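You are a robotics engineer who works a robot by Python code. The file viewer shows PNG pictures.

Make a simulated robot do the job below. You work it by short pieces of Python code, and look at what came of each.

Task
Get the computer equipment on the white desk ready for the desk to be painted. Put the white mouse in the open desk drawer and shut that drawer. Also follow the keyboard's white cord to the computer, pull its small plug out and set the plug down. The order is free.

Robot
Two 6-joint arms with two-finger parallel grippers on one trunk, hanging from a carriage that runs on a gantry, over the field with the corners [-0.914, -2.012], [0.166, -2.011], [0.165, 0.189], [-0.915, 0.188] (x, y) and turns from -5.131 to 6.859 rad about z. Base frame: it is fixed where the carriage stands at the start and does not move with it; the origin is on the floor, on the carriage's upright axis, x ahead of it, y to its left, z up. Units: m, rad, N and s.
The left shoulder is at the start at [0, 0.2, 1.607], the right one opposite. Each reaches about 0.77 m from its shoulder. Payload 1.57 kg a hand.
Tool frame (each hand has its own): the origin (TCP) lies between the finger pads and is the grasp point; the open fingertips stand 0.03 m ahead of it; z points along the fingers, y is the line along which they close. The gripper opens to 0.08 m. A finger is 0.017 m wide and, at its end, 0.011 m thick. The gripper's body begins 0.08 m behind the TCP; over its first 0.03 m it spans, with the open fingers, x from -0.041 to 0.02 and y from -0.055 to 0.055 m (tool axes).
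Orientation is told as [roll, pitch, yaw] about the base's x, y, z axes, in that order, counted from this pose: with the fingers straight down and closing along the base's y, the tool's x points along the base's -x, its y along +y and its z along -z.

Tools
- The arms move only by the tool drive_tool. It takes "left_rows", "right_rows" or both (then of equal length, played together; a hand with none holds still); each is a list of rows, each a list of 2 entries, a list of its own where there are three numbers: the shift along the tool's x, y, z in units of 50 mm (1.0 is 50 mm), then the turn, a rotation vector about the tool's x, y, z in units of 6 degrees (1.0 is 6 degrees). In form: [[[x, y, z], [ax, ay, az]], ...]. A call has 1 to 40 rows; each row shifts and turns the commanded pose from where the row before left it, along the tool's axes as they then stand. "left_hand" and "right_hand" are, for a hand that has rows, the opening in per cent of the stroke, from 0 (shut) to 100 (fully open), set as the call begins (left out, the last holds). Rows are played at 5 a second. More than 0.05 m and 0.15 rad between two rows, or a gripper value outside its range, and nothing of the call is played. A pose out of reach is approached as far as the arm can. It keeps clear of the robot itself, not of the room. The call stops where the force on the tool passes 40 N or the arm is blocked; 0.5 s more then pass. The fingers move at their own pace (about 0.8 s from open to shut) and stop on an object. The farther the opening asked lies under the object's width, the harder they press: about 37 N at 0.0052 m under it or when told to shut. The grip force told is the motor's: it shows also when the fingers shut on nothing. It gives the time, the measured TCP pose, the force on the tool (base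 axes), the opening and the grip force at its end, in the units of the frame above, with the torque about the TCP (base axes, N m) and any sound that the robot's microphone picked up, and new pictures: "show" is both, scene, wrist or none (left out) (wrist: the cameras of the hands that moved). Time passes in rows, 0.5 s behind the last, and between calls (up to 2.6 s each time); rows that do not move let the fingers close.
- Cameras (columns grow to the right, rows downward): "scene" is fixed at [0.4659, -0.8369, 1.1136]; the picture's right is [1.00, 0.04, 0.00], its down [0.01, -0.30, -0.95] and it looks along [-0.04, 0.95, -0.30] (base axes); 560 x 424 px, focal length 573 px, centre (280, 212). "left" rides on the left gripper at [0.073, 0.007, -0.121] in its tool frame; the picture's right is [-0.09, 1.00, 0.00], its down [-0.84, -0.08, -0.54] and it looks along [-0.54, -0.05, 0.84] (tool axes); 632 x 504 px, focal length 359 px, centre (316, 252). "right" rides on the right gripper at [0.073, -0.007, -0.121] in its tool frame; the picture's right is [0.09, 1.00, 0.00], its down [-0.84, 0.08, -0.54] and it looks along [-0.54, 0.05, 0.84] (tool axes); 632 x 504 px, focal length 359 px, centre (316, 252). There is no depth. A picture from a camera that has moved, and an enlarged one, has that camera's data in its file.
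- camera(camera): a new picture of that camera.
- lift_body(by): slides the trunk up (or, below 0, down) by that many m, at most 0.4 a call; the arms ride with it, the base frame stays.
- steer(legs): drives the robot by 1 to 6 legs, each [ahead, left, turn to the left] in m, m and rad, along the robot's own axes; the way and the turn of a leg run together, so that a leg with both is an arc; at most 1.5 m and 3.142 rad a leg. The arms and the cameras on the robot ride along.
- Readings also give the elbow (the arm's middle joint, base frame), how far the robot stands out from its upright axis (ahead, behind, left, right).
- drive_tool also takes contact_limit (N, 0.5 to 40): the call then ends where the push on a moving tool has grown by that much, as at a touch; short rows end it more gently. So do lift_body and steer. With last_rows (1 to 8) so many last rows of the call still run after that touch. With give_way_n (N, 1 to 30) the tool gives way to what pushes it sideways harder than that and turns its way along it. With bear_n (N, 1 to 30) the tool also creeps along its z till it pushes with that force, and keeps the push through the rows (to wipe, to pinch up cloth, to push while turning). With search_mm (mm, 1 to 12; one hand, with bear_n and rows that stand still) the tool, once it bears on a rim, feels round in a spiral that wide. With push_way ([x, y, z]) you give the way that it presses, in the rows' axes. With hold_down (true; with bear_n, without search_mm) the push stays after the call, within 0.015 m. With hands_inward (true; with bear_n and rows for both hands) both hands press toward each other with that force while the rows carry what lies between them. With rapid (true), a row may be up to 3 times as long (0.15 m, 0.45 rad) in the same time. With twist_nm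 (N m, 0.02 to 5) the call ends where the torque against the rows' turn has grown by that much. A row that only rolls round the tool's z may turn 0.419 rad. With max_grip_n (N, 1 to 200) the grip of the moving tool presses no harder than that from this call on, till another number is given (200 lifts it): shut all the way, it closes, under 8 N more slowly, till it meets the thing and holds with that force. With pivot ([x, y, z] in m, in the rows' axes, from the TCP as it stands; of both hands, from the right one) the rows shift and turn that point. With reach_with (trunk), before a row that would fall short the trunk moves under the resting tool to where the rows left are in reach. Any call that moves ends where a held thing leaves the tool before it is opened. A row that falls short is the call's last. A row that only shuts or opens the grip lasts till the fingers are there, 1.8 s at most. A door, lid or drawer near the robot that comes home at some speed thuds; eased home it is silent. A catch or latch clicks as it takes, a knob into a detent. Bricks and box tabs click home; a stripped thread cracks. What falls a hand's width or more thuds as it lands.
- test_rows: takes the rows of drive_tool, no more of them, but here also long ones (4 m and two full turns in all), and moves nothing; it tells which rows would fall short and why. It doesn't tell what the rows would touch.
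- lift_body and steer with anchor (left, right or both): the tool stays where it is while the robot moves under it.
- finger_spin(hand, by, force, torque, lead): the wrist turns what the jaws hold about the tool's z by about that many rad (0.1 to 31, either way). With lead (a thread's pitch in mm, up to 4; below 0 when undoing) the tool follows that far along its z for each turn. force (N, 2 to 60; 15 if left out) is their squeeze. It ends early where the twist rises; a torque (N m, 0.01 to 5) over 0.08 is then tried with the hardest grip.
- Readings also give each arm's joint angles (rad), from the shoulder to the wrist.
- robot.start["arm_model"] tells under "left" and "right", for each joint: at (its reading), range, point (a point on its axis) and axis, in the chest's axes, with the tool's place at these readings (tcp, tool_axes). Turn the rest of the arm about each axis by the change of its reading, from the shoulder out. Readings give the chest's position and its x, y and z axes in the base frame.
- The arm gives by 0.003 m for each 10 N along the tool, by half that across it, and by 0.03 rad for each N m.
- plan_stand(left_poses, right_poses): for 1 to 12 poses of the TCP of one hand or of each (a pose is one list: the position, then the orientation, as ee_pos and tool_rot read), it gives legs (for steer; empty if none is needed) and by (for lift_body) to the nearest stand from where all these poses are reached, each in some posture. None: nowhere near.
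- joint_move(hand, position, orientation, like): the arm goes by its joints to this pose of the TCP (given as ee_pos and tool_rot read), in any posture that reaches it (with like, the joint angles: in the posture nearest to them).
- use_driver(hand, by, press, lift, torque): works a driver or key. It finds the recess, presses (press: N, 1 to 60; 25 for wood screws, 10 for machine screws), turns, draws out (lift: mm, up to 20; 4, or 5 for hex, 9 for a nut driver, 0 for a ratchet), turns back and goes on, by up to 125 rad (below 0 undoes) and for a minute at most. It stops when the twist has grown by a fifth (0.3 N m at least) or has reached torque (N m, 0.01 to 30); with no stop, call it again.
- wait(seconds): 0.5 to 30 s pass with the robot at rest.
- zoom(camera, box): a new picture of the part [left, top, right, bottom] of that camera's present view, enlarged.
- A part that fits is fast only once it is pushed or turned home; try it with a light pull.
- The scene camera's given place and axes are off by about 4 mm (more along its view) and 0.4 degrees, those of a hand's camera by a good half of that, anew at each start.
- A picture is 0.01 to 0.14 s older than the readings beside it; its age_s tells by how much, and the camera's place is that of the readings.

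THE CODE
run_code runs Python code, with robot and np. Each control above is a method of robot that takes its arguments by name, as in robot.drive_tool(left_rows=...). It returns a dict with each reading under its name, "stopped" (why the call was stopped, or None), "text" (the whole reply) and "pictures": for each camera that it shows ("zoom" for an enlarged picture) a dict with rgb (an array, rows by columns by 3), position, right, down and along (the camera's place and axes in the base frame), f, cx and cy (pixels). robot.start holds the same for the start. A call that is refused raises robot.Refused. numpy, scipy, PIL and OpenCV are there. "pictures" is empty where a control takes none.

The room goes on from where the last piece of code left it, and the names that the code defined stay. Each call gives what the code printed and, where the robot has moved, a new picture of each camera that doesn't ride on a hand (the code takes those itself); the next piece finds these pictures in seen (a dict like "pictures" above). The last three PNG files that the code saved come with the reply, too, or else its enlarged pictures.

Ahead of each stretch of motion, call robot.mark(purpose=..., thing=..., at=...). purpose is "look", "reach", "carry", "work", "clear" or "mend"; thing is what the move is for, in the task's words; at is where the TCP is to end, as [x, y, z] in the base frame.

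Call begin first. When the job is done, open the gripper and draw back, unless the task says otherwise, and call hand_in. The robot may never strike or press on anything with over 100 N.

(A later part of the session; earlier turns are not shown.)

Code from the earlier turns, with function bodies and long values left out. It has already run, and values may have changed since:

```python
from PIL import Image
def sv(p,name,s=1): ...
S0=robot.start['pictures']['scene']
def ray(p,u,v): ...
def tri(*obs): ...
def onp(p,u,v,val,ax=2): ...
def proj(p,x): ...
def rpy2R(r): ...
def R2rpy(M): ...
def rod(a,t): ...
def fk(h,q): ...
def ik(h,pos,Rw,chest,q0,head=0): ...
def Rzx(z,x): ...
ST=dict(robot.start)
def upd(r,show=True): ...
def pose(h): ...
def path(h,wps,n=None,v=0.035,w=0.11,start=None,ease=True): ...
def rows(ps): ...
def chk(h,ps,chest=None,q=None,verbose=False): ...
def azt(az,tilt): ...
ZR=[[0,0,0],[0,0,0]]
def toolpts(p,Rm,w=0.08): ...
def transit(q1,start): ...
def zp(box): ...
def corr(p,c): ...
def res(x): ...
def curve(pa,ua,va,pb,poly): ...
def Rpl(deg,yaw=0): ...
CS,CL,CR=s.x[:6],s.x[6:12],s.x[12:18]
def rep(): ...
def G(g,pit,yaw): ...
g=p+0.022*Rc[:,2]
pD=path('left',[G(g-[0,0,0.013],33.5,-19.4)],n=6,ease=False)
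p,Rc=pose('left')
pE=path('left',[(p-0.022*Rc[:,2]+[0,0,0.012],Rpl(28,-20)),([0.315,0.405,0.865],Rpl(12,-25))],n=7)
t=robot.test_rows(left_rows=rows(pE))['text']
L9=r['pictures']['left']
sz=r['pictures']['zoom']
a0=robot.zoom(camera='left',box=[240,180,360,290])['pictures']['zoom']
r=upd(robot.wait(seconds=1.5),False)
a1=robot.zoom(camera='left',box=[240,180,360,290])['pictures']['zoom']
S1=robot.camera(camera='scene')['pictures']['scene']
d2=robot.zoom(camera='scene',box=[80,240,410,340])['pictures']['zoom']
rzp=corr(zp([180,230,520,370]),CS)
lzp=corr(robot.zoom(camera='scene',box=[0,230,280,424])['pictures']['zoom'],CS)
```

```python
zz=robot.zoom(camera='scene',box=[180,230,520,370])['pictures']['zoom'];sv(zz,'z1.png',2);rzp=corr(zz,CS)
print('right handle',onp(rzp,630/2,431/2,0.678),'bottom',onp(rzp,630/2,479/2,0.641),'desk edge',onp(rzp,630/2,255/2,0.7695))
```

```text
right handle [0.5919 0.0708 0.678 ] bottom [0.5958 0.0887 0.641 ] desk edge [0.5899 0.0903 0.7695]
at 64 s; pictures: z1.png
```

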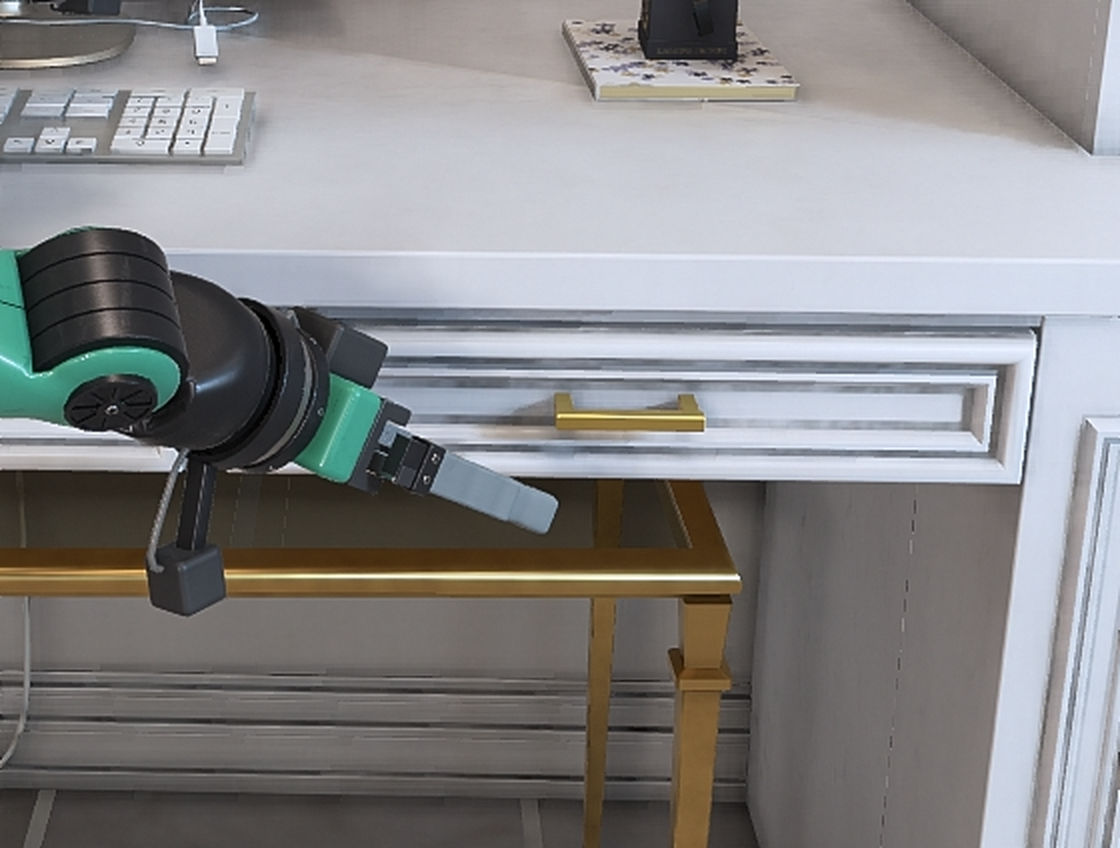

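Request:
hand_in()

```text
Handed in.
```

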